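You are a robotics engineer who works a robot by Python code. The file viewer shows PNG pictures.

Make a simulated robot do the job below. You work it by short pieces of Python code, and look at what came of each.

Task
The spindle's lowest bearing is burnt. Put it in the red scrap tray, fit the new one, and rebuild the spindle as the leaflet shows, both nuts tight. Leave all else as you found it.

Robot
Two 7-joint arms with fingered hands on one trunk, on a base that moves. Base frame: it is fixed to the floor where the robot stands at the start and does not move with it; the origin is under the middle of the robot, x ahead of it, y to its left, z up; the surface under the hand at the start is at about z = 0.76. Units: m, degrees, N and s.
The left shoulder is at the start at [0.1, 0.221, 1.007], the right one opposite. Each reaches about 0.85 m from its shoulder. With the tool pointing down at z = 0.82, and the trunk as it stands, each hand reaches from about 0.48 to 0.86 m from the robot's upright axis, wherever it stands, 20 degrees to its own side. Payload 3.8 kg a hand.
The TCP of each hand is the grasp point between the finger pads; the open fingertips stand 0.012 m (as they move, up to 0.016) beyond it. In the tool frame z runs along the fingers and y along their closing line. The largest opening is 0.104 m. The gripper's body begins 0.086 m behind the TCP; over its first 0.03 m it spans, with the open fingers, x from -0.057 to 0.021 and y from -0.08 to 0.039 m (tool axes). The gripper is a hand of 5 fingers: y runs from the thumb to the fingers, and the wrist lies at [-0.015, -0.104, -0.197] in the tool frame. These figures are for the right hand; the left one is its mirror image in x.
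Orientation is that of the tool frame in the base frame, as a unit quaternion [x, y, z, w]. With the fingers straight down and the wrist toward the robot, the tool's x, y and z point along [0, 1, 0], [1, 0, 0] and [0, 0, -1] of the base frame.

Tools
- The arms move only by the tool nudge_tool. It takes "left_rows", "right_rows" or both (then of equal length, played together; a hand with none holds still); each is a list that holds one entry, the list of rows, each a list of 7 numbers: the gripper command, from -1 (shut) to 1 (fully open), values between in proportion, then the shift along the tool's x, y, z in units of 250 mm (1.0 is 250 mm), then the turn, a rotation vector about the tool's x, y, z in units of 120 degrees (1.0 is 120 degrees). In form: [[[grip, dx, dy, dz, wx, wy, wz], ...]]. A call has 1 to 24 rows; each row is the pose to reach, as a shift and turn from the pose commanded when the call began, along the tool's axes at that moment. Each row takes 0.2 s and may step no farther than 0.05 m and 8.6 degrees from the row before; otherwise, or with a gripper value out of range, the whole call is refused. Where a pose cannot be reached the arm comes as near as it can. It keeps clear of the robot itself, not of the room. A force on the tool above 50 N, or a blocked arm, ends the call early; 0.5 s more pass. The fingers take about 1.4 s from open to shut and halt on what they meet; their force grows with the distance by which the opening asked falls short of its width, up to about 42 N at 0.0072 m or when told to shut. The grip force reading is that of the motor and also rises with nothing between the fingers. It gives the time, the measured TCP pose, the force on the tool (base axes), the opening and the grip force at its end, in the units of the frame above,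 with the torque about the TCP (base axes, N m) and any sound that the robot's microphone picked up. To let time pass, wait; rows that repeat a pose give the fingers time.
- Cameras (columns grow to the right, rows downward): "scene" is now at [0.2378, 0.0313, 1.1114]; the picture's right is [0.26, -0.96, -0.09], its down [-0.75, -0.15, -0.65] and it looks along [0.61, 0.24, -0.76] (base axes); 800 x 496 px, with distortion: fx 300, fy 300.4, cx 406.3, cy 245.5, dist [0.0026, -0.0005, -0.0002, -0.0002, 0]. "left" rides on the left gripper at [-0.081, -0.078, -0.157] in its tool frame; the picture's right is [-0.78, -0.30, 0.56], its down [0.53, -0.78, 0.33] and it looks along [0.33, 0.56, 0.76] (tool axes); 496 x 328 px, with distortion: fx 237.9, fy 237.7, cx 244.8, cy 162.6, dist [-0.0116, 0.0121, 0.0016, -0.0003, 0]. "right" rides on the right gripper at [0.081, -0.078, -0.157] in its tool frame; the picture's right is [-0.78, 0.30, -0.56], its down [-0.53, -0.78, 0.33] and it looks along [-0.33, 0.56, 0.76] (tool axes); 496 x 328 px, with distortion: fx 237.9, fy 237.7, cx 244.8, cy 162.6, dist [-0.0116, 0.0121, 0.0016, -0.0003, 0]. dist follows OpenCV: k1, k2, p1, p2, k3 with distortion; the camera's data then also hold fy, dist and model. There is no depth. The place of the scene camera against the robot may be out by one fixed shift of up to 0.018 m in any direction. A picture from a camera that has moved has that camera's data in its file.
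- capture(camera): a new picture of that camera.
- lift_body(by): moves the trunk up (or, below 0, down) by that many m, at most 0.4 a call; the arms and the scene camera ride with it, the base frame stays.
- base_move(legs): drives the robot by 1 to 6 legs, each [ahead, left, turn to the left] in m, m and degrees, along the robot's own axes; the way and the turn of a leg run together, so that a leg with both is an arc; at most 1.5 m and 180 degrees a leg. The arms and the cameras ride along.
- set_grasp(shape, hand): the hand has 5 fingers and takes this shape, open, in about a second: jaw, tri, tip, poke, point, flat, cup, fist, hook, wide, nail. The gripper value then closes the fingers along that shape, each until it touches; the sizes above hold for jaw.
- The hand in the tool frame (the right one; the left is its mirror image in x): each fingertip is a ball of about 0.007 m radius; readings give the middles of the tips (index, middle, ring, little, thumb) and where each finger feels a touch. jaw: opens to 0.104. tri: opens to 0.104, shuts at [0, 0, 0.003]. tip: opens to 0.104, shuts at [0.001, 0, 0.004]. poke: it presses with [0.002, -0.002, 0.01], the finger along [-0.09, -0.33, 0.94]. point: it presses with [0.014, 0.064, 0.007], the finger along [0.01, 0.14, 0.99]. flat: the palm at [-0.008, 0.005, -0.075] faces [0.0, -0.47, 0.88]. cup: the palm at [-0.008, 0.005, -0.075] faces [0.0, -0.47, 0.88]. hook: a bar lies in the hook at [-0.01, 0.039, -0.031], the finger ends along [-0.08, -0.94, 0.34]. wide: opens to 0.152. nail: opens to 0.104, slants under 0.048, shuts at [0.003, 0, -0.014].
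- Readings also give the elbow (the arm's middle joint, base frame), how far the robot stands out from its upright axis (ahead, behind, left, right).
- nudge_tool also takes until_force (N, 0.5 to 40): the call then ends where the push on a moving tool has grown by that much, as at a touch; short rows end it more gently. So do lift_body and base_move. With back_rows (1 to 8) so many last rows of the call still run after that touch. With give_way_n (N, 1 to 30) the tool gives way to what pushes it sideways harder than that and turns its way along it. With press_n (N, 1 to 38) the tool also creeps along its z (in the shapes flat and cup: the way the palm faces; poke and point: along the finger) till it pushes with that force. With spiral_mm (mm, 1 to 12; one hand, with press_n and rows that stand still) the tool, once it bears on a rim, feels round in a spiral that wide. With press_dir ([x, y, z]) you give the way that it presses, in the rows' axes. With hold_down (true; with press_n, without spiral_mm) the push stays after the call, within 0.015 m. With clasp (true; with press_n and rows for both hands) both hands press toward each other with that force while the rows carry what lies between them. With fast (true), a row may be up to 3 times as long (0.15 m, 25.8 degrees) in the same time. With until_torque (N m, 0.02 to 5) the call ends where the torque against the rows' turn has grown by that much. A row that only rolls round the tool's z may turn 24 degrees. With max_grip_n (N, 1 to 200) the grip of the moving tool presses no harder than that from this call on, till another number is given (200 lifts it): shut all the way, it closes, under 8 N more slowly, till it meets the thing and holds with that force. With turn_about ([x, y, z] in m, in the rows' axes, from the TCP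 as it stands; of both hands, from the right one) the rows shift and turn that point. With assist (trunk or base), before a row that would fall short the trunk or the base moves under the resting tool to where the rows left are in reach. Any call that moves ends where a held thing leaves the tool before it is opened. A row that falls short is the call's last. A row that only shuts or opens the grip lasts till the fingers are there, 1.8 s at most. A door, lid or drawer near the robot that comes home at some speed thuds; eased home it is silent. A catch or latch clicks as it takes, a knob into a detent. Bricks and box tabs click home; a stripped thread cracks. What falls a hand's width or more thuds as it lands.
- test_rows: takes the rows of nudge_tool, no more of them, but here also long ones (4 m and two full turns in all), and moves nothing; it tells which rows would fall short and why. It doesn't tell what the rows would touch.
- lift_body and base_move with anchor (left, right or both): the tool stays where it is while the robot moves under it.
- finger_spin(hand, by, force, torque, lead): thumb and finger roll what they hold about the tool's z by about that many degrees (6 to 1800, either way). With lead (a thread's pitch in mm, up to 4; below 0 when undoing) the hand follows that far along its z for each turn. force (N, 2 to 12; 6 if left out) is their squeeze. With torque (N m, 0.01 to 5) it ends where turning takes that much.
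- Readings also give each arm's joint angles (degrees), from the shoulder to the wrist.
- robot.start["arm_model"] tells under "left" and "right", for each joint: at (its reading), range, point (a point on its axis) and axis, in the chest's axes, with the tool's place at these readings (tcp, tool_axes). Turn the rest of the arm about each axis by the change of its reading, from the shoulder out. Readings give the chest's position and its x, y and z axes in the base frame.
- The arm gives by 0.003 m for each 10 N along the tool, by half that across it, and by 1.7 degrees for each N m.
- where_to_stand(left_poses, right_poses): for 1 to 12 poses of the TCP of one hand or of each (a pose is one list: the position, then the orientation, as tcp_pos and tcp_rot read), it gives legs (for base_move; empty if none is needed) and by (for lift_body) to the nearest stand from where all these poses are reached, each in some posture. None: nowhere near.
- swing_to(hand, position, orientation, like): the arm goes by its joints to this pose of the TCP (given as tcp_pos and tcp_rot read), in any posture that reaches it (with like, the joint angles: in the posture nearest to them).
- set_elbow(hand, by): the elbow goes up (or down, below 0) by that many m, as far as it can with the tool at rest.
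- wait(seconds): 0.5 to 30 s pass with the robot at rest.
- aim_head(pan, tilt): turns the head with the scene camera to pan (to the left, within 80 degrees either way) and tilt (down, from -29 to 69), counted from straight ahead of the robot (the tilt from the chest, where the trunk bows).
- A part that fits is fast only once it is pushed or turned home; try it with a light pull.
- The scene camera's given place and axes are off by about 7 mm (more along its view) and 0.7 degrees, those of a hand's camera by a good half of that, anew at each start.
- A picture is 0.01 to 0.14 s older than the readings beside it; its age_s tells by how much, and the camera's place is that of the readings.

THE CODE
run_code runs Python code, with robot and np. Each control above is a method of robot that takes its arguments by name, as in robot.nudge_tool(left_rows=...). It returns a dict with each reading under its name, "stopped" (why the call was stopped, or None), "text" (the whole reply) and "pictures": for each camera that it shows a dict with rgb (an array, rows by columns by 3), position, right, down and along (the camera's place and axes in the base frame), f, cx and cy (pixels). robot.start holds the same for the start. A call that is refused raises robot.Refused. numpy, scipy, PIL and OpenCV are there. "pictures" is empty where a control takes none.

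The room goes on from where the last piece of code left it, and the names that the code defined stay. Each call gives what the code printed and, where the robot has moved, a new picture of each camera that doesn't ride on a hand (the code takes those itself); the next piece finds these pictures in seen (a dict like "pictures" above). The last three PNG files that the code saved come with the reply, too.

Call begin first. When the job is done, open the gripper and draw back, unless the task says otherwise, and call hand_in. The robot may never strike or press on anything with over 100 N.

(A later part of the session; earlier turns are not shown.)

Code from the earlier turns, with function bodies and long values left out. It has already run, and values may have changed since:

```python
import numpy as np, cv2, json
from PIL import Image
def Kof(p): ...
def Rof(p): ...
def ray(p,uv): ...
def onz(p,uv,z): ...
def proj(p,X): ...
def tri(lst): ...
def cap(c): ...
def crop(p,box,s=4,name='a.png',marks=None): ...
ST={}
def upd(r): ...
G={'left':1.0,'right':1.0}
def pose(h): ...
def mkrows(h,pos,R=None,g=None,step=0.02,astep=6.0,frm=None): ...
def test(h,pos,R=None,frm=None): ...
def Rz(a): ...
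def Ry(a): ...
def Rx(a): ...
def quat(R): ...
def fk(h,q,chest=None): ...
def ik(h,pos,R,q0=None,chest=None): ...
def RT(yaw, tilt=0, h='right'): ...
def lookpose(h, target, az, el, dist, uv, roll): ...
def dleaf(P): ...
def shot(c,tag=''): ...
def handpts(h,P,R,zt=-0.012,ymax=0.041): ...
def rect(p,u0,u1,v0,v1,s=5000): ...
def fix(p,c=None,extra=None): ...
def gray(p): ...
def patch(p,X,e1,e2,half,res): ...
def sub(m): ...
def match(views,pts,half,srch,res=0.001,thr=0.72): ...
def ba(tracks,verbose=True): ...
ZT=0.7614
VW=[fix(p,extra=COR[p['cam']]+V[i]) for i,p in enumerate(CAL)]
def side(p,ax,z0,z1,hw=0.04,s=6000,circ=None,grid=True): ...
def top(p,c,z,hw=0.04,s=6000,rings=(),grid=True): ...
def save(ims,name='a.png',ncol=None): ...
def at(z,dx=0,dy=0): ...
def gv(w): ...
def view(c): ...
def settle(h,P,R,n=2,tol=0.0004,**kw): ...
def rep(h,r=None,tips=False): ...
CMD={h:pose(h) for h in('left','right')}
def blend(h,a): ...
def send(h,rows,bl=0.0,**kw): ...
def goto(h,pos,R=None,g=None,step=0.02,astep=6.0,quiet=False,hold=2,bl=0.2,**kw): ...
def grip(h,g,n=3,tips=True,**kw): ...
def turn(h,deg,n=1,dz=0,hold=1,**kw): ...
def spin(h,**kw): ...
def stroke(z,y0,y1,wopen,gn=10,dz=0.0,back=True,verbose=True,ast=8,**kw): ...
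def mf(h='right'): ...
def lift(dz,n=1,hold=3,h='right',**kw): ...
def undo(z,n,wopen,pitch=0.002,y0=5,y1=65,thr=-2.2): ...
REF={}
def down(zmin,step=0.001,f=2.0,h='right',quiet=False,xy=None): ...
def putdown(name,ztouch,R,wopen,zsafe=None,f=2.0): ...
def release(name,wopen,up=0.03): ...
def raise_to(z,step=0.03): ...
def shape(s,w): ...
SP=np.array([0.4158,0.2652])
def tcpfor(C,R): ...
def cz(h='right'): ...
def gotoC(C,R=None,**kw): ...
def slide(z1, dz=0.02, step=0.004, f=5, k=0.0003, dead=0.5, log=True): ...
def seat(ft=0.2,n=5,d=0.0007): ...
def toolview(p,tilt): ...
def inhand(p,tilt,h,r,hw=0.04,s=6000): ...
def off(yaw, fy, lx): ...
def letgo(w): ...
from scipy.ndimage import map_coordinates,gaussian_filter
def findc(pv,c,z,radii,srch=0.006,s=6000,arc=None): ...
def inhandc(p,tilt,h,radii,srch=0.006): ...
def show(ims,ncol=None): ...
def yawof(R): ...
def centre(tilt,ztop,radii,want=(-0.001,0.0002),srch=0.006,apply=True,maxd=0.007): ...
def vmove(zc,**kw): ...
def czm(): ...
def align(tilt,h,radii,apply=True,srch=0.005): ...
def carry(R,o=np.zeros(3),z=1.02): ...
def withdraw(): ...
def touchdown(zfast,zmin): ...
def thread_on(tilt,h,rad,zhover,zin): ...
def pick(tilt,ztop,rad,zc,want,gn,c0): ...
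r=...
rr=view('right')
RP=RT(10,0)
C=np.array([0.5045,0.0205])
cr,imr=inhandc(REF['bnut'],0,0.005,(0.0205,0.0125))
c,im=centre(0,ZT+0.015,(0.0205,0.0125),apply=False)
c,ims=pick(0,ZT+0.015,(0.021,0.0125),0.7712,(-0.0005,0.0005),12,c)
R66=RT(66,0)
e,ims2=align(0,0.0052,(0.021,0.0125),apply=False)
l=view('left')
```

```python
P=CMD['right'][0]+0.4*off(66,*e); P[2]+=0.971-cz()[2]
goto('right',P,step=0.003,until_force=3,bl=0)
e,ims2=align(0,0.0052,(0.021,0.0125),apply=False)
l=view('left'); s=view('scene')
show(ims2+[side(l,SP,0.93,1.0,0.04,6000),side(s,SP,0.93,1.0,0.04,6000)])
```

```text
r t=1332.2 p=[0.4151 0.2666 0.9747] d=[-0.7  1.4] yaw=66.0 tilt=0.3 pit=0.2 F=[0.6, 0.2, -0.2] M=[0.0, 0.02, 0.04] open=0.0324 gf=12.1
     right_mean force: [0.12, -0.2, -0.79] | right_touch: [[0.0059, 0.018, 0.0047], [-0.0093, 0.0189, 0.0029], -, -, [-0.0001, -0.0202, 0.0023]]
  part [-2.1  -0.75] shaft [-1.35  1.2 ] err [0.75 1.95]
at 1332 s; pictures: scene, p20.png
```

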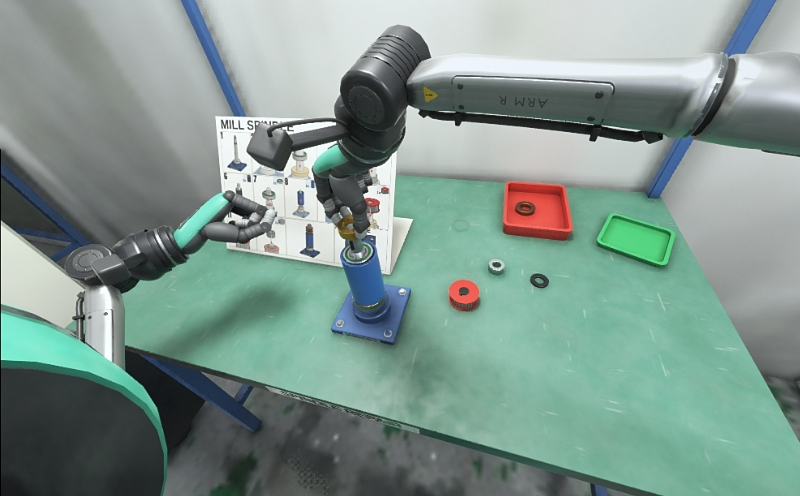

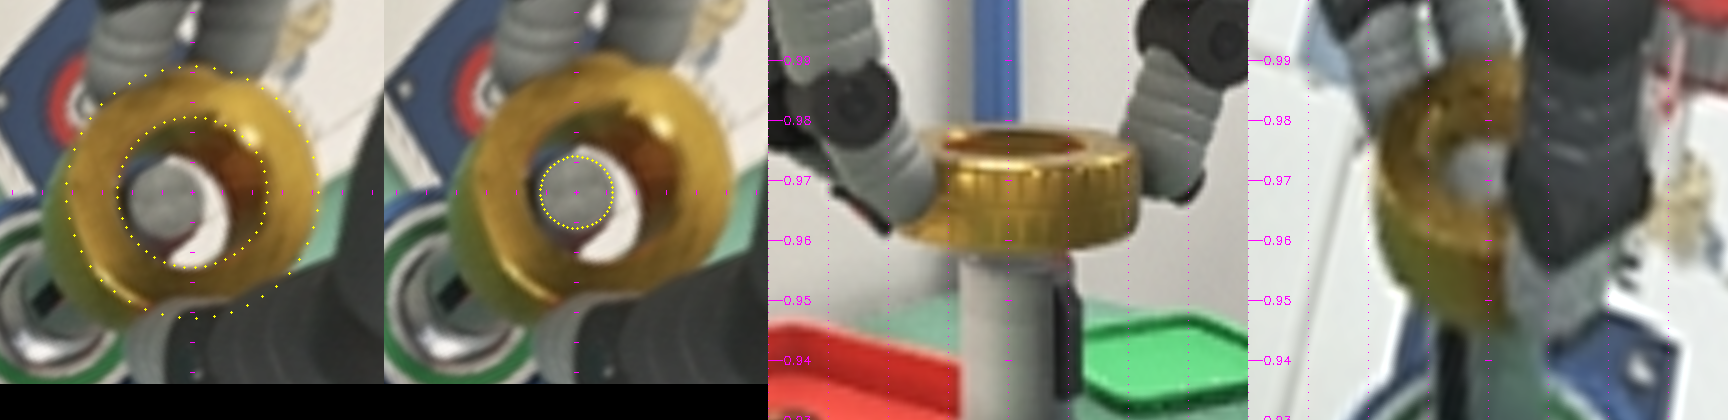

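```python
goto('right',CMD['right'][0]+0.8*off(66,*e)+[0,0,-0.002],step=0.001,bl=0,quiet=True)
e,ims2=align(0,0.0052,(0.021,0.0125),apply=False)
if np.linalg.norm(e)>0.0008: goto('right',CMD['right'][0]+0.5*off(66,*e),bl=0,quiet=True,hold=0)
r=slide(0.944,dz=0.0095,step=0.0015,f=3)
if r is None:
    r=down(0.933,0.0007,3); r=grip('right',G['right'],n=4)
l=view('left'); rr=view('right')
show(ims2+[side(l,SP,0.90,0.98,0.04,6000),crop(rr,(170,130,320,280),3,None)])
```

```text
part [-2.1  -0.75] shaft [-2.7  -1.35] err [-0.6 -0.6]
  z 0.963 cmd d [-1.5  3.2] meas [ 0.9 -0.7 -0.4] F [-0.88  0.   -0.68] [0.02, 0.01, 0.01] 0.0324
  z 0.9535 cmd d [-1.8  3.2] meas [-0.1  0.5  0.4] F [-2.62 -1.27 -0.02] [0.01, 0.05, -0.03] 0.033
  z 0.944 cmd d [-2.6  2.8] meas [ 0.5 -1.3 -0.3] F [ 0.47  0.45 -1.12] [-0.01, -0.01, -0.02] 0.0331
r t=1343.8 p=[0.4133 0.2672 0.9397] d=[-2.5  2. ] yaw=66.1 tilt=0.3 pit=0.2 F=[-0.6, -0.3, 0.9] M=[0.05, 0.04, 0.05] open=0.0331 gf=11.9 STOP=stopped in row 12 (right hand): the force on the tool changed by as much as was asked; the commanded pose now lies on the row's line, as far along as the tool got
     right_touch: [[0.0067, 0.0178, 0.0042], [-0.0078, 0.02, 0.0027], -, -, [-0.0004, -0.021, 0.003]] | stopped in row 12 (right hand): the force on the tool changed by as much as was asked; the commanded pose now lies on the row's line, as far along as the tool got
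r t=1344.6 p=[0.4133 0.2672 0.9397] d=[-2.5  2. ] yaw=66.1 tilt=0.3 pit=0.2 F=[0.4, 0.7, 0.9] M=[0.03, 0.03, 0.02] open=0.0331 gf=11.8
     right_mean force: [0.02, -0.11, 0.93] | right_touch: [[0.0066, 0.018, 0.0041], [-0.0082, 0.0185, 0.0037], -, -, [-0.0002, -0.0211, 0.0028]]
     tips=[0.0083, 0.0221, 0.0037],[-0.0087, 0.0243, 0.0039],[0.001, -0.0262, 0.0032] J=[104.9, -6.0, -93.6, 82.1, -100.0, 52.5, -152.4]
at 1345 s; pictures: scene, p21.png
```

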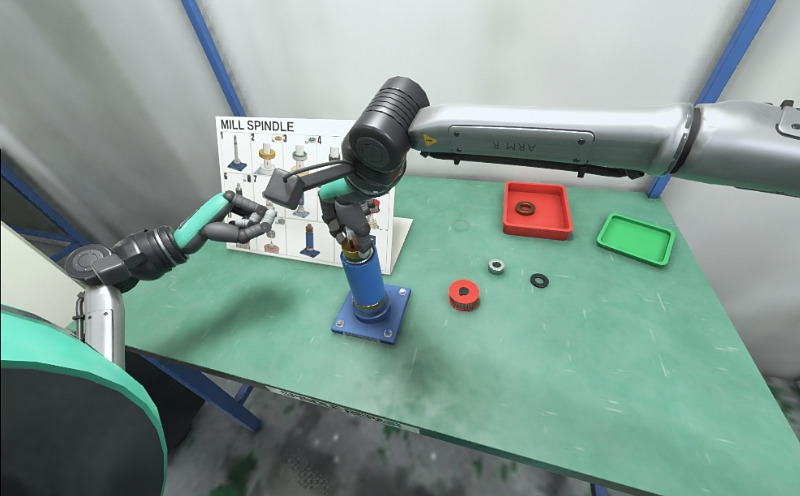

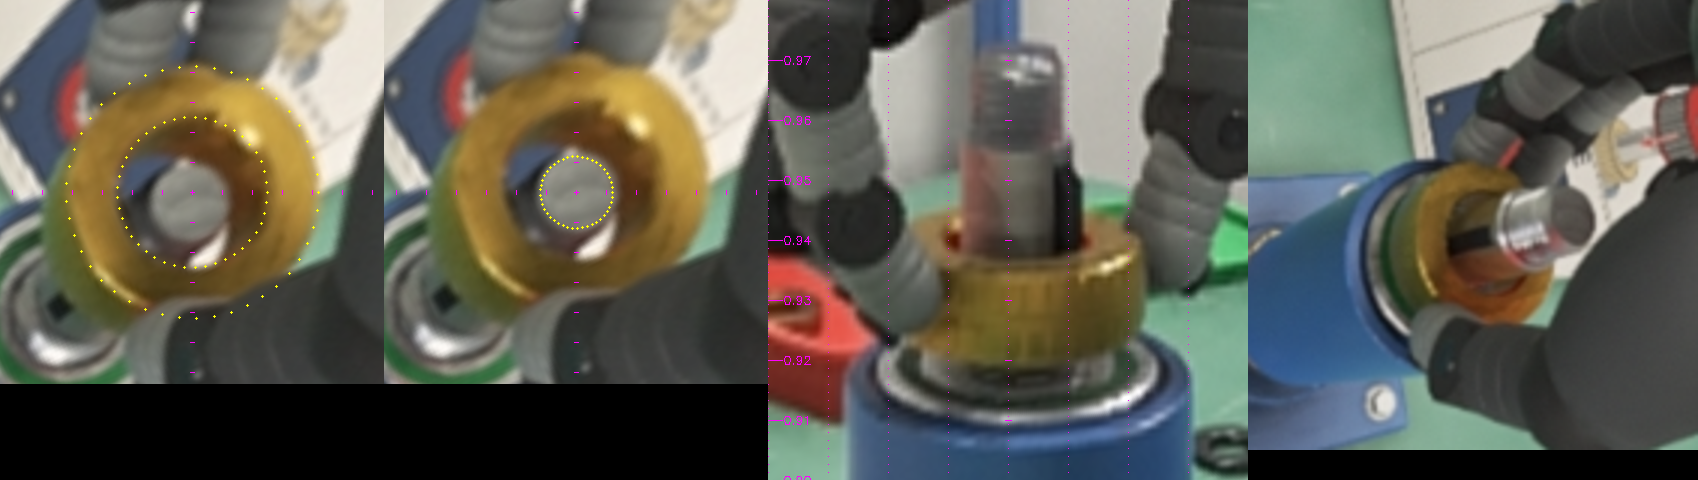

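```python
def screw(y1,c,dz,astep=6,**kw):
    y0=yawof(CMD['right'][1]); Cc=CMD['right'][0]+off(y0,*c)
    return goto('right',Cc-off(y1,*c)+[0,0,dz],RT(y1,0),astep=astep,bl=0,hold=3,**kw)
cin=np.array([-0.002,-0.0008])
r=lift(-0.001); rep('right',r)
r=screw(6,cin,-0.0004,astep=5,until_torque=0.2)
l0=view('left')
r=lift(0.004,n=2); rep('right',r)
l=view('left')
show([side(l0,SP,0.90,0.98,0.04,6000),side(l,SP,0.90,0.98,0.04,6000)])
```

```text
r t=1345.5 p=[0.4134 0.267  0.9395] d=[-2.4  1.8] yaw=66.1 tilt=0.3 pit=0.3 F=[-1.1, 0.9, 2.7] M=[0.01, 0.02, 0.09] open=0.0337 gf=12.2
     right_mean force: [-0.42, 1.04, 2.03] | right_touch: [[0.0068, 0.0186, 0.0046], [-0.0073, 0.019, 0.0034], -, -, [-0.0002, -0.0213, 0.0039]]
r t=1348.8 p=[0.415  0.2668 0.9378] d=[-0.8  1.6] yaw=5.7 tilt=-0.2 pit=0.2 F=[-0.7, 2.6, 1.3] M=[0.04, 0.01, 0.06] open=0.0341 gf=11.9
     right_mean force: [-1.1, 3.35, 1.39] | right_touch: [[0.0059, 0.0181, 0.004], [-0.0078, 0.0197, 0.0029], -, -, [0.0006, -0.0205, 0.0021]]
r t=1349.9 p=[0.4153 0.2663 0.9384] d=[-0.5  1.1] yaw=5.7 tilt=-0.2 pit=0.1 F=[-0.5, 4.5, -4.0] M=[0.02, -0.03, 0.1] open=0.0341 gf=11.9
     right_mean force: [0.42, 4.23, -3.76] | right_touch: [[0.0076, 0.0174, 0.0041], [-0.0082, 0.0195, 0.0029], -, -, [0.0, -0.0215, 0.003]]
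at 1350 s; pictures: scene, p22.png
```

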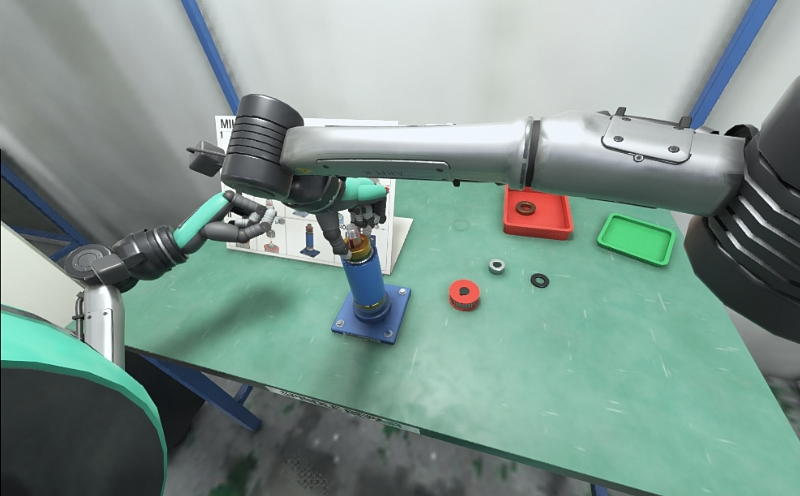

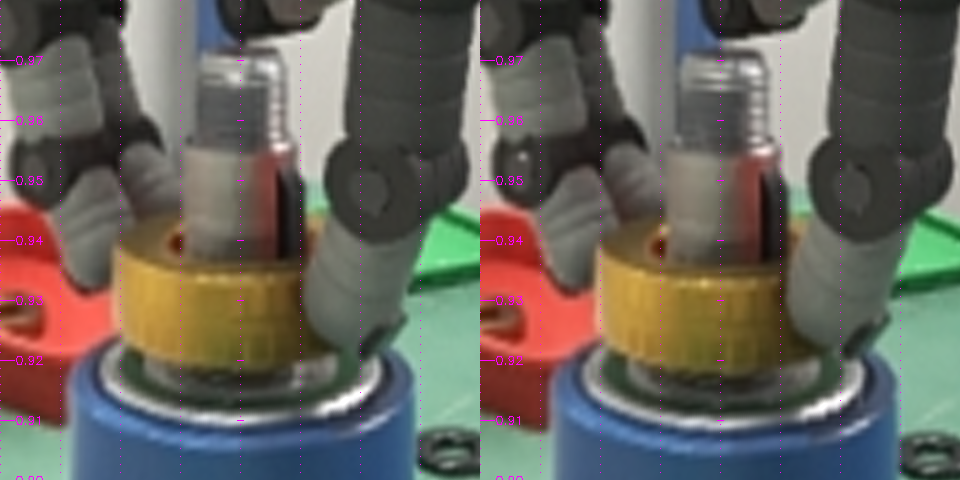

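```python
lift(-0.003,hold=1); letgo(0.054)
def runin(z,n,wopen,zmin,y0=66,y1=6,tq=0.16,gn=12):
    for k in range(n):
        r=stroke(z,y0,y1,wopen,gn=gn,dz=-0.0003,back=False,verbose=False,ast=7,until_torque=tq)
        print(k,round(z,4),'yaw',round(yawof(pose('right')[1]),1),'F',mf(),'M',ST['right_moment'],(r['stopped'] or '')[:70])
        if r['stopped'] or ST['right_moment'][2]>tq: return z,'stop'
        z=max(zmin,z-0.00032)
        send('right',[[gv(wopen),0,0,0,0,0,0]])
    return z,'on'
zn,s=runin(0.9382,12,0.054,0.9315); print(zn,s)
l=view('left')
show([side(l0,SP,0.90,0.98,0.04,6000),side(l,SP,0.90,0.98,0.04,6000)])
```

```text
r t=1352.6 p=[0.4154 0.2658 0.9379] d=[-0.4  0.6] yaw=5.9 tilt=-0.1 pit=0.1 F=[0.4, 0.1, -0.3] M=[0.01, 0.01, 0.01] open=0.0543 gf=0.1
     right_mean force: [0.08, 1.13, 0.08]
0 0.9382 yaw 6.3 F [-1.11 -1.5   0.21] M [0.0, -0.02, 0.08] 
1 0.9379 yaw 6.1 F [-0.3  -0.96  0.6 ] M [0.0, 0.0, 0.06] 
2 0.9376 yaw 6.1 F [-0.94 -0.63  1.45] M [-0.01, -0.01, 0.02] 
3 0.9372 yaw 6.3 F [-0.55 -0.54  0.35] M [-0.02, 0.05, 0.06] 
4 0.9369 yaw 5.9 F [-0.27 -2.61  0.03] M [-0.01, 0.01, 0.07] 
5 0.9366 yaw 6.3 F [-1.41 -1.07  0.37] M [-0.01, 0.06, 0.04] 
6 0.9363 yaw 6.0 F [-1.43 -0.02  0.37] M [0.0, -0.03, 0.02] 
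7 0.936 yaw 5.9 F [-0.73 -0.66  0.19] M [-0.01, -0.03, 0.05] 
8 0.9356 yaw 6.0 F [-0.96 -1.94  0.01] M [0.05, 0.02, 0.09] 
9 0.9353 yaw 6.0 F [-0.79 -1.37  0.2 ] M [0.02, 0.01, 0.07] 
10 0.935 yaw 5.8 F [-1.21 -0.64  0.22] M [0.01, -0.02, 0.02] 
11 0.9347 yaw 6.3 F [-0.42 -1.36  0.11] M [0.02, 0.0, 0.07] 
0.9343600000000002 on
at 1447 s; pictures: scene, p23.png
```

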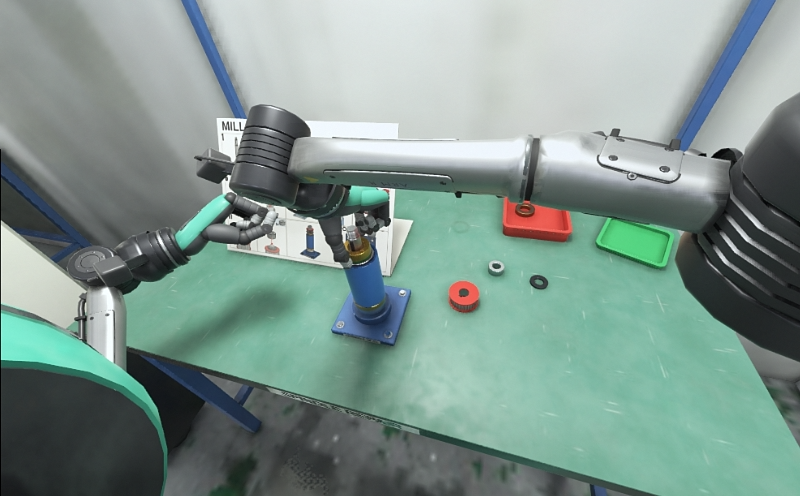

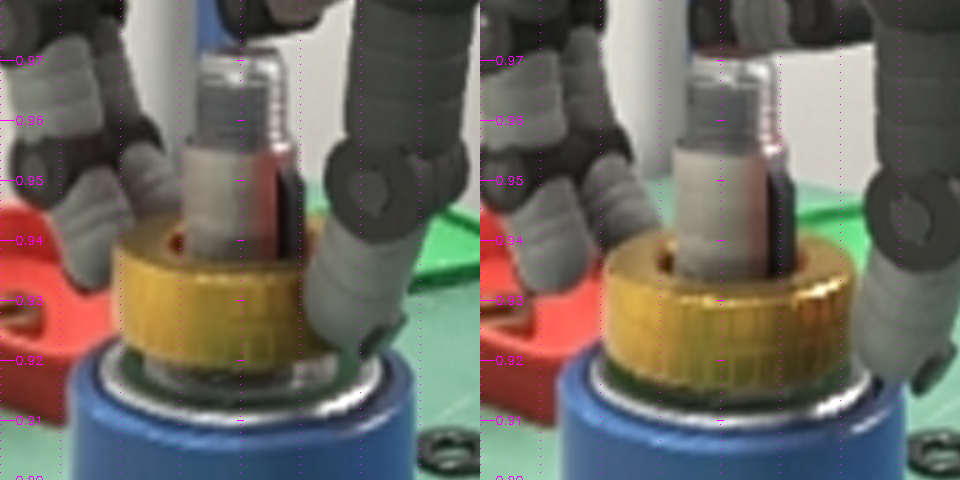

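```python
zn,s=runin(zn,16,0.054,0.9315); print(zn,s); rep('right',None,True)
l=view('left')
show([side(l,SP,0.90,0.98,0.04,6000)])
```

```text
0 0.9344 yaw 6.0 F [-0.85 -1.2   0.02] M [-0.01, 0.05, 0.04] 
1 0.934 yaw 5.8 F [0.25 0.14 0.36] M [-0.01, -0.02, 0.07] 
2 0.9337 yaw 6.1 F [-0.99 -1.55  0.12] M [0.02, 0.0, 0.03] 
3 0.9334 yaw 5.9 F [ 0.17 -3.41 -0.38] M [0.01, 0.05, 0.04] 
4 0.9331 yaw 6.0 F [-0.8   0.32  0.88] M [0.03, -0.08, 0.06] 
5 0.9328 yaw 6.2 F [-1.31 -0.37  0.07] M [0.0, 0.0, 0.08] 
6 0.9324 yaw 5.9 F [ 0.37 -2.64  0.79] M [0.0, 0.0, 0.07] 
7 0.9321 yaw 6.0 F [ 0.07 -2.48 -0.09] M [0.01, 0.01, 0.04] 
8 0.9318 yaw 5.8 F [1.08 0.4  0.1 ] M [0.0, -0.03, 0.08] 
9 0.9315 yaw 6.0 F [ 0.08 -0.05  0.34] M [0.04, 0.0, 0.02] 
10 0.9315 yaw 6.0 F [ 1.08 -1.    0.5 ] M [0.02, 0.0, 0.07] 
11 0.9315 yaw 46.9 F [0.42 0.59 0.17] M [0.03, 0.02, 0.18] stopped in row 4 (right hand): the torque grew by the amount asked; th
0.9315 stop
r t=1540.7 p=[0.4146 0.2654 0.9311] d=[-1.2  0.2] yaw=46.9 tilt=0.0 pit=0.0 F=[0.4, -0.2, -0.1] M=[0.03, 0.02, 0.18] open=0.0336 gf=11.9
     tips=[0.0097, 0.0231, 0.0044],[-0.0088, 0.023, 0.0033],[-0.0016, -0.0261, 0.0022] J=[102.0, -8.3, -92.4, 84.4, -115.9, 62.9, -126.6]
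at 1541 s; pictures: scene, p24.png
```

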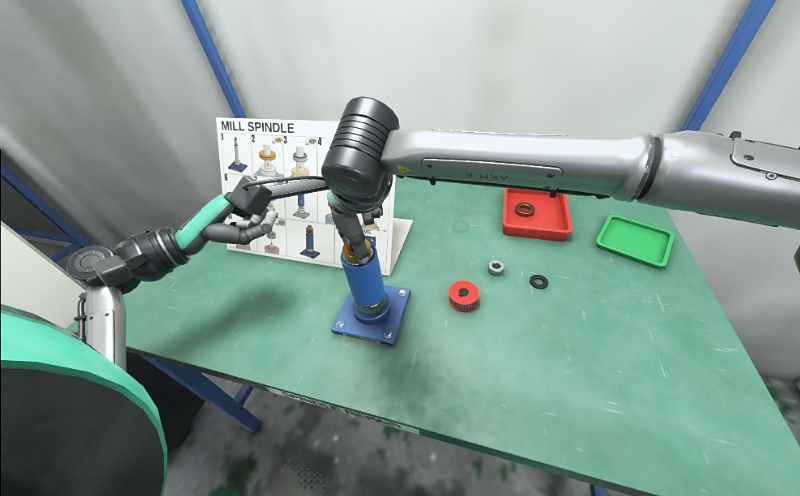

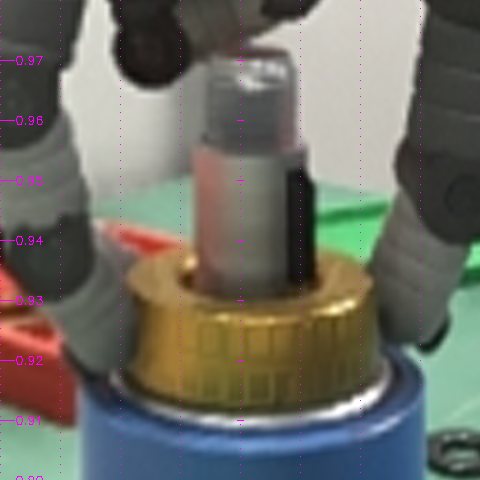

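```python
def tighten(z,wopen,target,y0=64,gn=30,ymin=6,st=2.5):
    letgo(wopen)
    goto('right',at(z),RT(y0,0),astep=6,quiet=True,bl=0.3)
    goto('right',at(z),RT(y0,0),quiet=True,bl=0.3)
    grip('right',-1,max_grip_n=gn,n=4)
    log=[]
    while yawof(CMD['right'][1])>ymin:
        r=turn('right',st,hold=2); m=[ST['right_moment'][2]]
        r2=send('right',[[G['right'],0,0,0,0,0,0]]*2); m.append(ST['right_moment'][2])
        t=ST.get('right_touch'); log.append(np.mean(m))
        snd=[l for l in (r['text']+'\n'+r2['text']).split('\n') if 'sound' in l or 'heard' in l or 'crack' in l]
        print(round(yawof(pose('right')[1]),1),'Mz',m,'F',mf(),t[0],t[4],snd,r['stopped'] or '')
        if np.mean(m)>=target or r['stopped'] or snd: break
    return log
log=tighten(0.9312,0.054,0.56)
```

```text
r t=1542.5 p=[0.4142 0.2655 0.9311] d=[-1.6  0.3] yaw=46.7 tilt=0.1 pit=-0.0 F=[0.0, -0.4, -0.1] M=[0.01, -0.01, 0.02] open=0.0539 gf=0.2
     right_mean force: [0.14, 0.08, 0.18]
r t=1546.2 p=[0.4157 0.2662 0.9308] d=[-0.1  1. ] yaw=63.8 tilt=0.2 pit=-0.2 F=[0.3, 2.1, 0.4] M=[0.05, 0.02, 0.0] open=0.0318 gf=23.2
     right_mean force: [0.45, 0.78, 0.1] | right_touch: [[0.008, 0.0197, 0.0043], [-0.0068, 0.0171, 0.0033], -, -, [0.0012, -0.0204, 0.0034]]
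     tips=[0.0096, 0.0239, 0.0045],[-0.0102, 0.0214, 0.0035],[-0.0011, -0.0248, 0.0021] J=[99.8, -5.8, -90.5, 82.4, -106.7, 56.2, -150.3]
61.8 Mz [0.18, 0.25] F [-1.62  1.52  1.09] [0.0069, 0.0187, 0.0041] [-0.0012, -0.0214, 0.0014] [] 
59.3 Mz [0.26, 0.26] F [-0.67  1.86  1.45] [0.0071, 0.0185, 0.0039] [-0.0009, -0.0211, 0.0026] [] 
56.6 Mz [0.31, 0.33] F [-0.9   2.14  0.99] [0.0073, 0.0186, 0.0035] [-0.0004, -0.0204, 0.0024] [] 
54.1 Mz [0.34, 0.33] F [-1.05  1.88  0.34] [0.007, 0.0191, 0.0043] [0.0001, -0.0214, 0.0019] [] 
51.7 Mz [0.37, 0.36] F [-1.33  2.14  1.33] [0.0069, 0.0191, 0.0035] [-0.0004, -0.0209, 0.0027] [] 
49.5 Mz [0.4, 0.42] F [-2.83 -0.55  1.28] [0.0072, 0.0192, 0.0038] [-0.0003, -0.0209, 0.0024] [] 
46.8 Mz [0.41, 0.29] F [ 0.14 -0.3   1.61] [0.0094, 0.0193, 0.0047] [0.002, -0.0213, 0.0027] [] 
44.5 Mz [0.38, 0.41] F [ 1.   -2.84  1.03] [0.0081, 0.019, 0.0039] [0.0015, -0.0217, 0.003] [] 
41.9 Mz [0.38, 0.42] F [ 0.57 -3.13  1.4 ] [0.0078, 0.0194, 0.0047] [-0.0003, -0.0208, 0.0033] [] 
39.6 Mz [0.45, 0.44] F [ 0.71 -1.57  1.57] [0.0068, 0.0189, 0.0038] [-0.0008, -0.0204, 0.003] [] 
37.0 Mz [0.52, 0.47] F [ 0.61 -2.39  0.82] [0.0077, 0.0196, 0.0046] [-0.0008, -0.0212, 0.0023] [] 
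34.7 Mz [0.69, 0.48] F [ 1.41 -3.39  1.09] [0.0091, 0.0177, 0.0037] [-0.0001, -0.0206, 0.0039] []
at 1562 s; pictures: scene
```

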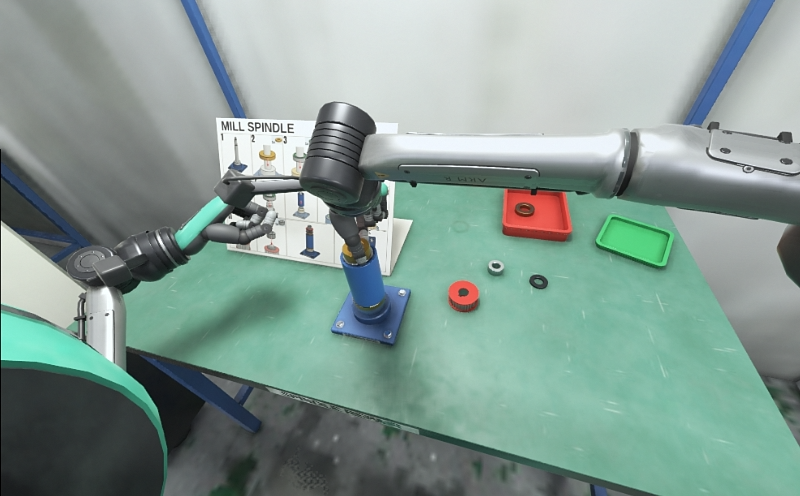

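```python
def more(target,n=6,st=2.5):
    for k in range(n):
        r=turn('right',st,hold=2); m=[ST['right_moment'][2]]; tx=r['text']
        for j in range(2): r2=send('right',[[G['right'],0,0,0,0,0,0]]*2); m.append(ST['right_moment'][2]); tx+='\n'+r2['text']
        t=ST.get('right_touch'); snd=[l for l in tx.split('\n') if 'sound' in l or 'heard' in l or 'crack' in l]
        print(round(yawof(pose('right')[1]),1),'Mz',m,'F',mf(),t[0],t[4],snd,r['stopped'] or '')
        if np.median(m)>=target or r['stopped'] or snd: break
more(0.59,5)
l=view('left')
show([side(l,SP,0.90,0.98,0.04,6000)])
```

```text
32.4 Mz [0.55, 0.53, 0.57] F [ 0.97 -5.34  0.3 ] [0.0088, 0.0193, 0.0044] [-0.0011, -0.0222, 0.0033] [] 
29.3 Mz [0.45, 0.39, 0.3] F [-0.43 -2.26  0.89] [0.009, 0.0194, 0.0044] [0.0041, -0.0217, 0.0034] [] 
26.9 Mz [0.3, 0.3, 0.21] F [-2.61 -1.41  0.71] [0.0091, 0.0179, 0.0044] [0.0013, -0.0207, 0.0033] [] 
24.2 Mz [0.26, 0.31, 0.31] F [-2.77 -0.4   0.86] [0.0085, 0.0173, 0.0035] [0.0008, -0.0203, 0.0026] [] 
21.8 Mz [0.28, 0.32, 0.35] F [-2.35 -0.58  0.78] [0.0094, 0.0182, 0.004] [-0.0003, -0.0214, 0.0024] []
at 1570 s; pictures: scene, p25.png
```

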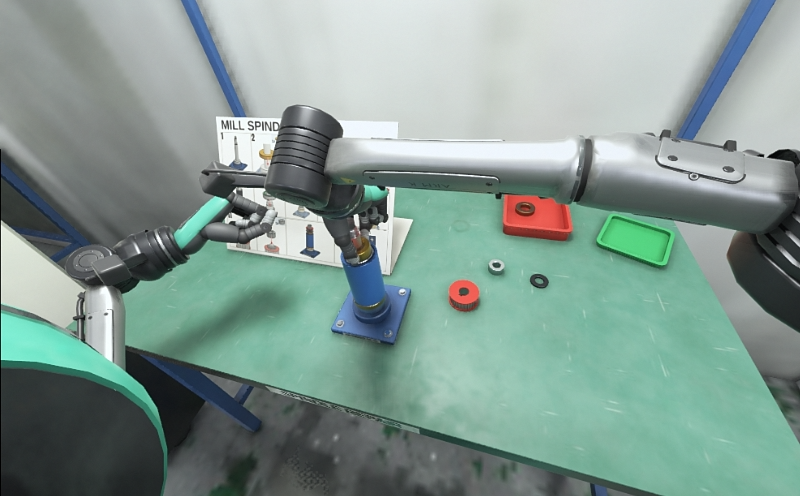

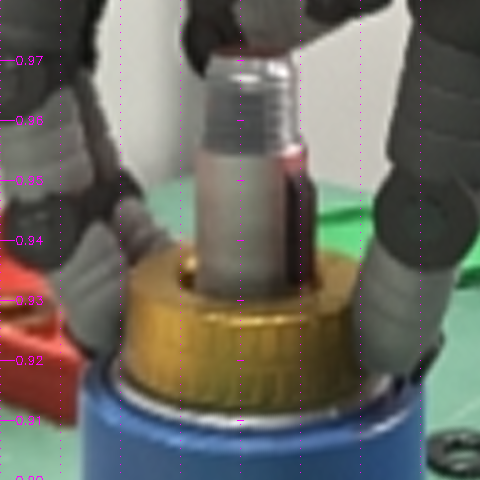

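```python
rep('right',None,True)
def knurl(r_,z0,z1,l=None,a0=-45,a1=25):
    l=l or view('left'); az=np.degrees(np.arctan2(l['position'][1]-SP[1],l['position'][0]-SP[0]))
    return l
def strip(lraw,pv,r_,z0,z1,a0=-50,a1=30):
    az=np.degrees(np.arctan2(pv['position'][1]-SP[1],pv['position'][0]-SP[0]))
    A,Z=np.meshgrid(np.radians(az+np.arange(a0,a1,0.2)),np.linspace(z1,z0,12))
    X=np.stack([SP[0]+r_*np.cos(A),SP[1]+r_*np.sin(A),Z],-1)
    uv=proj(pv,X.reshape(-1,3)).reshape(*A.shape,2).astype(np.float32)
    return cv2.remap(lraw['rgb'],uv[...,0],uv[...,1],cv2.INTER_CUBIC)
letgo(0.054)
goto('right',at(0.9312),RT(56,0),astep=6,quiet=True,bl=0.3)
goto('right',at(0.9312),RT(56,0),quiet=True,bl=0.3)
grip('right',-1,max_grip_n=36,n=6)
pv=view('left'); strips=[strip(pv,pv,0.021,0.922,0.930)]
for k in range(9):
    r=turn('right',2.0,hold=2); m=[ST['right_moment'][2]]
    r2=send('right',[[G['right'],0,0,0,0,0,0]]*2); m.append(ST['right_moment'][2])
    l=view('left'); strips.append(strip(l,pv,0.021,0.922,0.930))
    print(round(yawof(pose('right')[1]),1),m,mf(),ST['right_grasp_force'],ST['right_opening'],ST['right_touch'],[x for x in (r['text']+r2['text']).split('\n') if 'sound' in x or 'crack' in x])
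    if np.mean(m)>0.52: break
im=np.vstack(strips); show([np.array(Image.fromarray(im).resize((im.shape[1]*3,im.shape[0]*5),Image.NEAREST))])
```

```text
r t=1570.2 p=[0.4157 0.2671 0.9305] d=[-0.1  1.9] yaw=21.8 tilt=0.0 pit=0.3 F=[-3.1, 0.3, 0.6] M=[0.03, -0.01, 0.35] open=0.0253 gf=30.1
     tips=[0.0117, 0.0208, 0.0043],[-0.0096, 0.0226, 0.004],[-0.0008, -0.0263, 0.0032] J=[103.0, -15.3, -92.6, 81.1, -122.5, 78.3, -100.6]
r t=1572.0 p=[0.4168 0.2672 0.9306] d=[1. 2.] yaw=21.2 tilt=0.0 pit=0.0 F=[-0.8, -0.3, -0.4] M=[0.01, -0.01, -0.04] open=0.0533 gf=0.0
     right_mean force: [-0.85, -0.19, 0.22]
r t=1576.8 p=[0.4144 0.2657 0.9301] d=[-1.4  0.5] yaw=56.0 tilt=0.0 pit=0.0 F=[-1.7, -0.8, -0.1] M=[-0.02, 0.04, 0.07] open=0.0262 gf=36.3
     right_mean force: [-0.04, 0.05, 0.03] | right_touch: [[0.008, 0.0195, 0.0035], [-0.009, 0.0177, 0.0036], -, -, [0.0003, -0.02, 0.0025]]
     tips=[0.0076, 0.0235, 0.004],[-0.0104, 0.0216, 0.0038],[-0.0004, -0.024, 0.0032] J=[100.3, -6.6, -90.8, 84.1, -112.4, 59.5, -138.7]
54.3 [0.13, 0.13] [-2.63  2.1  -0.11] 36.2 0.026 [[0.0079, 0.02, 0.0042], [-0.0089, 0.0181, 0.0037], None, None, [-0.0011, -0.0199, 0.0032]] []
52.3 [0.18, 0.16] [-2.56  2.33  0.13] 36.3 0.0255 [[0.0081, 0.0202, 0.0036], [-0.0091, 0.0174, 0.0042], None, None, [-0.0024, -0.0195, 0.0032]] []
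50.2 [0.26, 0.29] [-2.06  1.89 -0.17] 35.6 0.0257 [[0.0084, 0.0187, 0.0036], [-0.0093, 0.0182, 0.0035], None, None, [-0.0022, -0.0195, 0.003]] []
48.5 [0.52, 0.46] [-0.68  1.84 -0.15] 36.0 0.0258 [[0.006, 0.0202, 0.0046], [-0.0093, 0.018, 0.004], None, None, [-0.0015, -0.0201, 0.003]] []
46.6 [0.45, 0.37] [1.78 0.98 0.1 ] 36.4 0.025 [[0.0078, 0.0203, 0.0043], [-0.0079, 0.0178, 0.0042], None, None, [-0.0009, -0.0202, 0.003]] []
44.2 [0.24, 0.29] [ 3.39 -4.36  0.02] 36.6 0.0244 [[0.0082, 0.0204, 0.0037], [-0.0073, 0.0158, 0.0046], None, None, [0.0009, -0.0202, 0.0035]] []
41.8 [0.22, 0.22] [ 4.73 -6.05  0.01] 36.0 0.0238 [[0.0095, 0.0207, 0.0044], [-0.0053, 0.016, 0.008], None, None, [0.0005, -0.0196, 0.0028]] []
40.5 [0.4, 0.41] [ 3.47 -4.31  0.25] 36.0 0.0241 [[0.0097, 0.0202, 0.0044], [-0.0068, 0.0159, 0.0049], None, None, [-0.0006, -0.0198, 0.0032]] []
38.7 [0.48, 0.46] [ 2.5  -4.17  0.31] 36.3 0.0242 [[0.0096, 0.0205, 0.0045], [-0.008, 0.0152, 0.0044], None, None, [-0.0023, -0.0197, 0.0027]] []
at 1589 s; pictures: scene, p26.png
```

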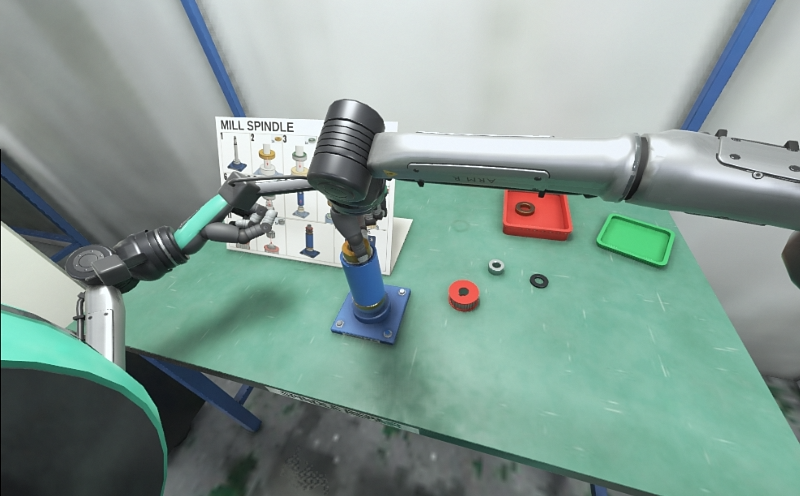

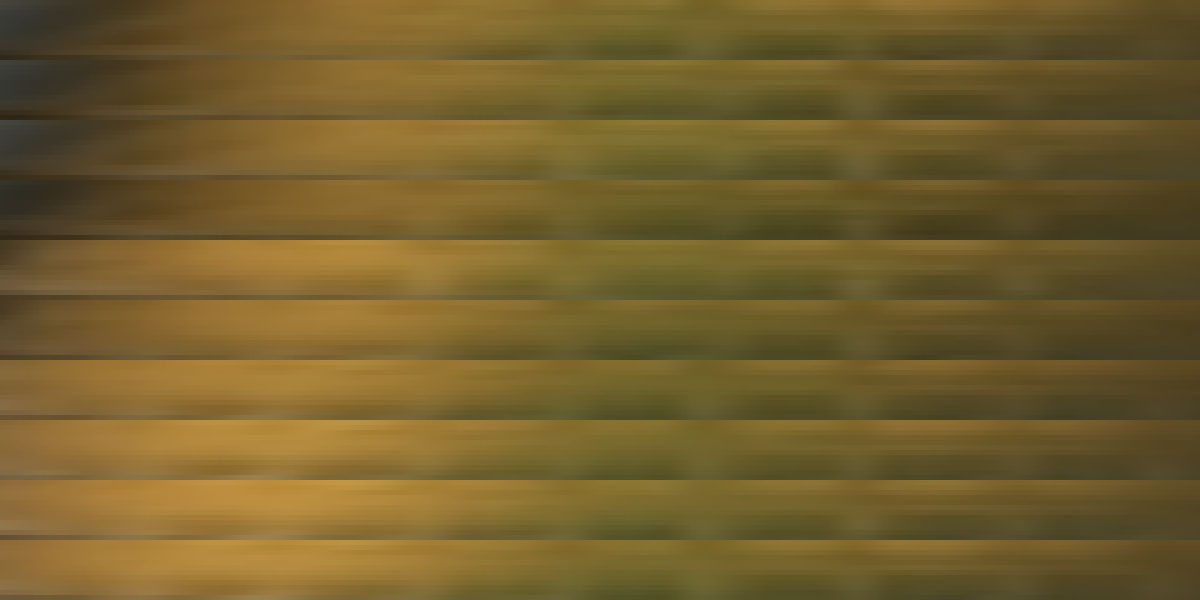

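```python
def hp(st):
    g=st.astype(float).mean((0,2)); return gaussian_filter(g,4)-gaussian_filter(g,30)
letgo(0.054)
goto('right',at(0.9312),RT(50,0),astep=6,quiet=True,bl=0.3)
goto('right',at(0.9312),RT(50,0),quiet=True,bl=0.3)
grip('right',-1,max_grip_n=200,n=6)
pv=view('left'); strips=[strip(pv,pv,0.021,0.920,0.924)]
r=turn('right',21,n=14,hold=1,until_torque=0.62); rep('right',r,True)
l=view('left'); strips.append(strip(l,pv,0.021,0.920,0.924))
letgo(0.054)
l=view('left'); strips.append(strip(l,pv,0.021,0.920,0.924))
im=np.vstack([np.clip(128+(s_.astype(float)-gaussian_filter(s_.astype(float),(0,25,0)))*8,0,255).astype(np.uint8) for s_ in strips]); show([np.array(Image.fromarray(im).resize((im.shape[1]*3,im.shape[0]*6),Image.NEAREST))])
```

```text
r t=1591.1 p=[0.4157 0.2629 0.9288] d=[-0.1 -2.3] yaw=38.7 tilt=0.0 pit=0.0 F=[0.4, -0.3, 0.2] M=[0.02, 0.0, -0.03] open=0.0545 gf=0.1
     right_mean force: [0.37, -0.9, 0.3]
r t=1595.5 p=[0.415  0.2642 0.9319] d=[-0.8 -1. ] yaw=50.4 tilt=-0.2 pit=-0.2 F=[1.2, 1.4, -0.6] M=[-0.04, 0.05, 0.18] open=0.0276 gf=41.9
     right_mean force: [0.75, 0.41, 0.04] | right_touch: [[0.0022, 0.0208, 0.004], [-0.0073, 0.0187, 0.003], -, -, [-0.0012, -0.0198, 0.0039]]
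     tips=[0.0026, 0.0255, 0.0041],[-0.009, 0.0219, 0.0035],[-0.0004, -0.0241, 0.0019] J=[101.5, -7.4, -91.6, 84.6, -114.6, 61.9, -131.4]
r t=1599.0 p=[0.4208 0.259  0.9293] d=[ 5.  -6.2] yaw=29.2 tilt=-0.3 pit=0.3 F=[2.2, -8.0, 0.0] M=[-0.02, -0.04, 0.45] open=0.0243 gf=41.3
     right_touch: [[0.0027, 0.0208, 0.0028], [-0.0026, 0.0151, 0.0055], -, -, [-0.0007, -0.0201, 0.0021]]
     tips=[0.0048, 0.023, 0.0049],[-0.0064, 0.02, 0.0032],[-0.0023, -0.0233, 0.0013] J=[103.8, -12.2, -93.5, 83.6, -120.8, 73.1, -107.4]
r t=1602.3 p=[0.4212 0.2589 0.9289] d=[ 5.4 -6.3] yaw=29.8 tilt=-0.6 pit=0.3 F=[1.0, -0.3, 0.6] M=[-0.01, 0.0, 0.01] open=0.0546 gf=0.0
     right_mean force: [7.99, -2.25, 0.9]
at 1602 s; pictures: scene, p27.png
```

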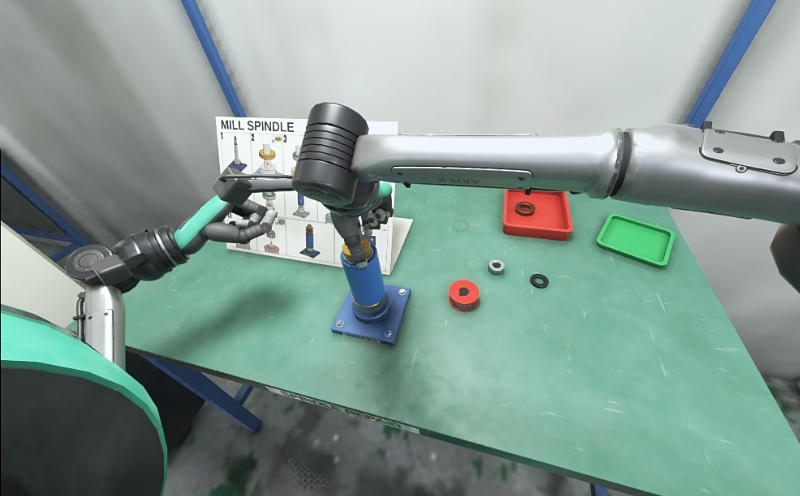

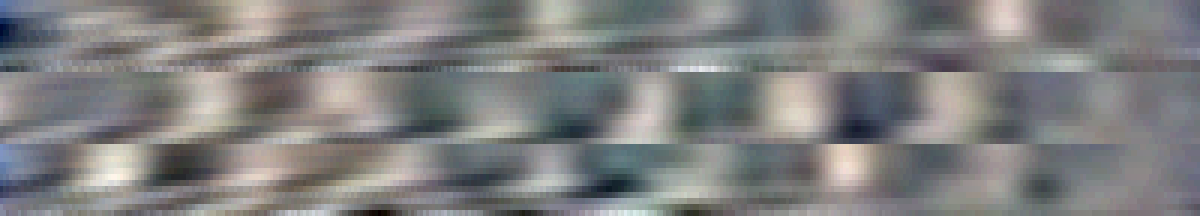

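```python
def stab(l,ref,box):
    x0,y0,x1,y1=box; a=cv2.cvtColor(ref['rgb'],cv2.COLOR_RGB2GRAY).astype(np.float32); b=cv2.cvtColor(l['rgb'],cv2.COLOR_RGB2GRAY).astype(np.float32)
    W=np.eye(2,3,dtype=np.float32)
    _,W=cv2.findTransformECC(a[y0:y1,x0:x1],b[y0:y1,x0:x1],W,cv2.MOTION_TRANSLATION,(3,100,1e-6),None,3)
    return dict(rgb=cv2.warpAffine(l['rgb'],W,(496,328),flags=cv2.INTER_CUBIC|cv2.WARP_INVERSE_MAP))
def showstrips(strips):
    im=np.vstack([np.clip(128+(s_.astype(float)-gaussian_filter(s_.astype(float),(0,25,0))).mean(2,keepdims=True).repeat(3,2)*8,0,255).astype(np.uint8) for s_ in strips]); return np.array(Image.fromarray(im).resize((im.shape[1]*3,im.shape[0]*5),Image.NEAREST))
blend('right',1.0)
goto('right',at(0.9315),RT(30,0),step=0.002,quiet=True,bl=0.3)
goto('right',at(0.9315),RT(30,0),bl=0.5)
goto('right',at(0.9315),RT(30,0),bl=0.3)
grip('right',-1,max_grip_n=28,n=6)
pv=view('left'); u=proj(pv,at(0.81))[0]; BOX=(int(u[0])-40,int(u[1])-40,int(u[0])+40,min(326,int(u[1])+30))
strips=[strip(pv,pv,0.021,0.922,0.929)]
for k in range(9):
    r=turn('right',-1.5,hold=2); m=[ST['right_moment'][2]]
    r2=send('right',[[G['right'],0,0,0,0,0,0]]*2); m.append(ST['right_moment'][2])
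    l=view('left'); strips.append(strip(stab(l,pv,BOX),pv,0.021,0.922,0.929))
    print(round(yawof(pose('right')[1]),1),m,mf())
    if np.mean(m)<-0.38: break
show([showstrips(strips)])
```

```text
r t=1604.5 p=[0.4172 0.2644 0.93  ] d=[ 1.4 -0.8] yaw=30.1 tilt=-0.3 pit=-0.3 F=[-0.6, -0.1, 0.0] M=[-0.03, 0.01, -0.03] open=0.0546 gf=0.0
     right_mean force: [-0.11, 0.19, 0.07]
r t=1605.2 p=[0.4158 0.2643 0.9307] d=[ 0.  -0.9] yaw=30.1 tilt=-0.3 pit=-0.3 F=[0.5, 0.3, 0.2] M=[0.0, 0.01, 0.03] open=0.0546 gf=0.1
     right_mean force: [0.22, -0.12, -0.06]
r t=1607.5 p=[0.4162 0.2642 0.9306] d=[ 0.4 -1. ] yaw=29.8 tilt=-0.3 pit=-0.3 F=[-0.9, 0.9, 0.4] M=[0.0, -0.01, -0.09] open=0.0297 gf=27.6
     right_mean force: [0.11, 0.27, 0.11] | right_touch: [[0.0078, 0.0199, 0.0039], [-0.007, 0.0173, 0.0038], -, -, [-0.0002, -0.0212, 0.0034]]
     tips=[0.0096, 0.0236, 0.0037],[-0.0087, 0.0217, 0.0037],[-0.0004, -0.0251, 0.0033] J=[103.9, -12.8, -93.2, 83.0, -120.0, 72.8, -108.0]
31.4 [-0.08, -0.03] [-0.26 -0.72 -0.3 ]
32.9 [-0.1, -0.09] [-0.19 -0.73 -0.12]
33.8 [-0.23, -0.29] [-0.46 -1.42 -0.18]
35.5 [-0.35, -0.39] [ 1.12 -0.82  0.11]
36.9 [-0.43, -0.41] [ 2.03 -1.6  -1.81]
at 1614 s; pictures: scene, p28.png
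```

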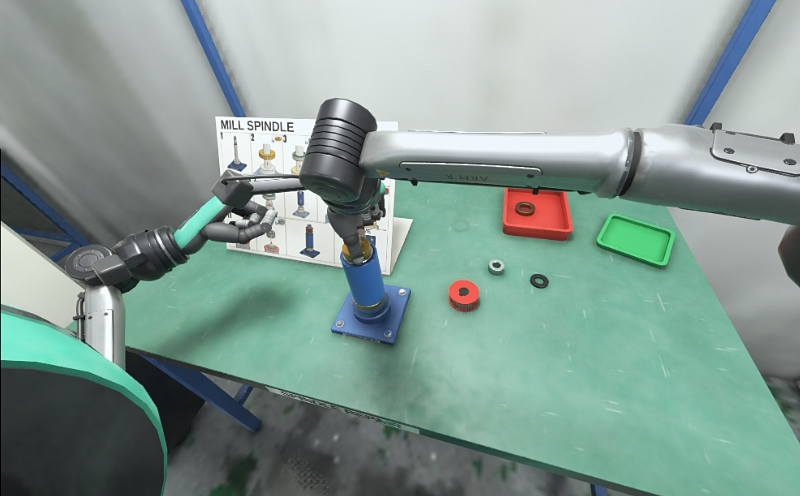

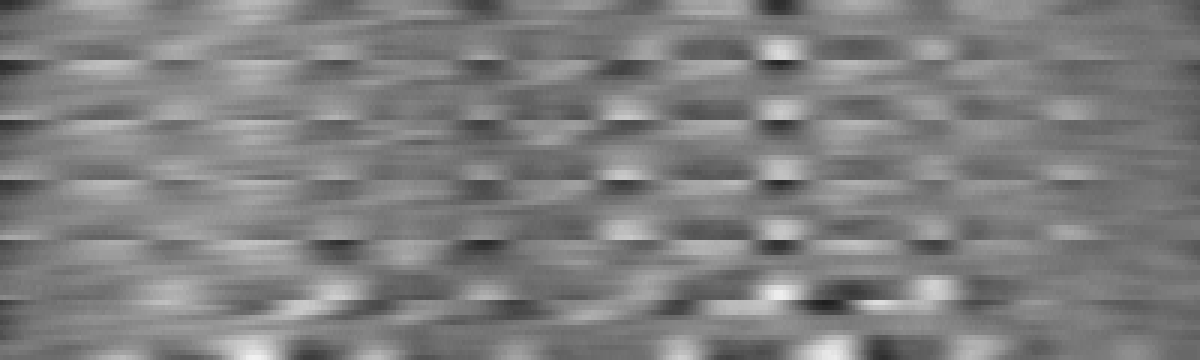

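```python
letgo(0.054)
goto('right',at(0.9315),RT(62,0),astep=6,quiet=True,bl=0.3)
goto('right',at(0.9315),RT(62,0),quiet=True,bl=0.3)
l=view('left'); strips=[strips[0],strips[-1],strip(stab(l,pv,BOX),pv,0.021,0.922,0.929)]
grip('right',-1,max_grip_n=32,n=6)
for k in range(12):
    r=turn('right',2.0,hold=2); m=[ST['right_moment'][2]]
    r2=send('right',[[G['right'],0,0,0,0,0,0]]*2); m.append(ST['right_moment'][2])
    l=view('left'); strips.append(strip(stab(l,pv,BOX),pv,0.021,0.922,0.929))
    print(round(yawof(pose('right')[1]),1),m,mf(),[x for x in (r['text']+r2['text']).split('\n') if 'sound' in x or 'crack' in x])
    if np.mean(m)>0.62 or np.linalg.norm(mf())>7: break
show([showstrips(strips)])
```

```text
r t=1616.9 p=[0.4145 0.2653 0.9309] d=[-1.3  0.1] yaw=37.7 tilt=0.1 pit=-0.2 F=[-0.3, -0.1, 0.3] M=[0.0, 0.01, -0.02] open=0.0539 gf=0.1
     right_mean force: [0.62, -0.49, -0.44]
r t=1621.4 p=[0.415  0.2664 0.9317] d=[-0.8  1.2] yaw=62.3 tilt=-0.2 pit=0.1 F=[-0.4, -0.4, -0.5] M=[-0.01, -0.02, 0.05] open=0.0289 gf=31.6
     right_mean force: [0.11, 0.53, -0.02] | right_touch: [[0.0061, 0.0204, 0.0037], [-0.0071, 0.0183, 0.0035], -, -, [0.0, -0.0195, 0.0037]]
     tips=[0.0095, 0.023, 0.0038],[-0.0092, 0.0224, 0.0028],[0.0, -0.0255, 0.0031] J=[100.5, -6.0, -90.7, 83.0, -107.9, 56.8, -147.5]
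60.2 [0.0, 0.04] [1.6  0.66 0.61] []
58.5 [0.12, 0.19] [2.23 1.77 1.37] []
56.6 [0.29, 0.37] [2.36 3.73 1.58] []
55.0 [0.38, 0.38] [2.65 3.15 1.26] []
52.9 [0.44, 0.47] [2.78 1.73 1.75] []
51.1 [0.56, 0.57] [ 2.38 -0.08  1.3 ] []
49.1 [0.63, 0.59] [3.03 0.95 0.  ] []
47.2 [0.67, 0.66] [ 2.84 -0.38 -0.03] []
at 1632 s; pictures: scene, p29.png
```

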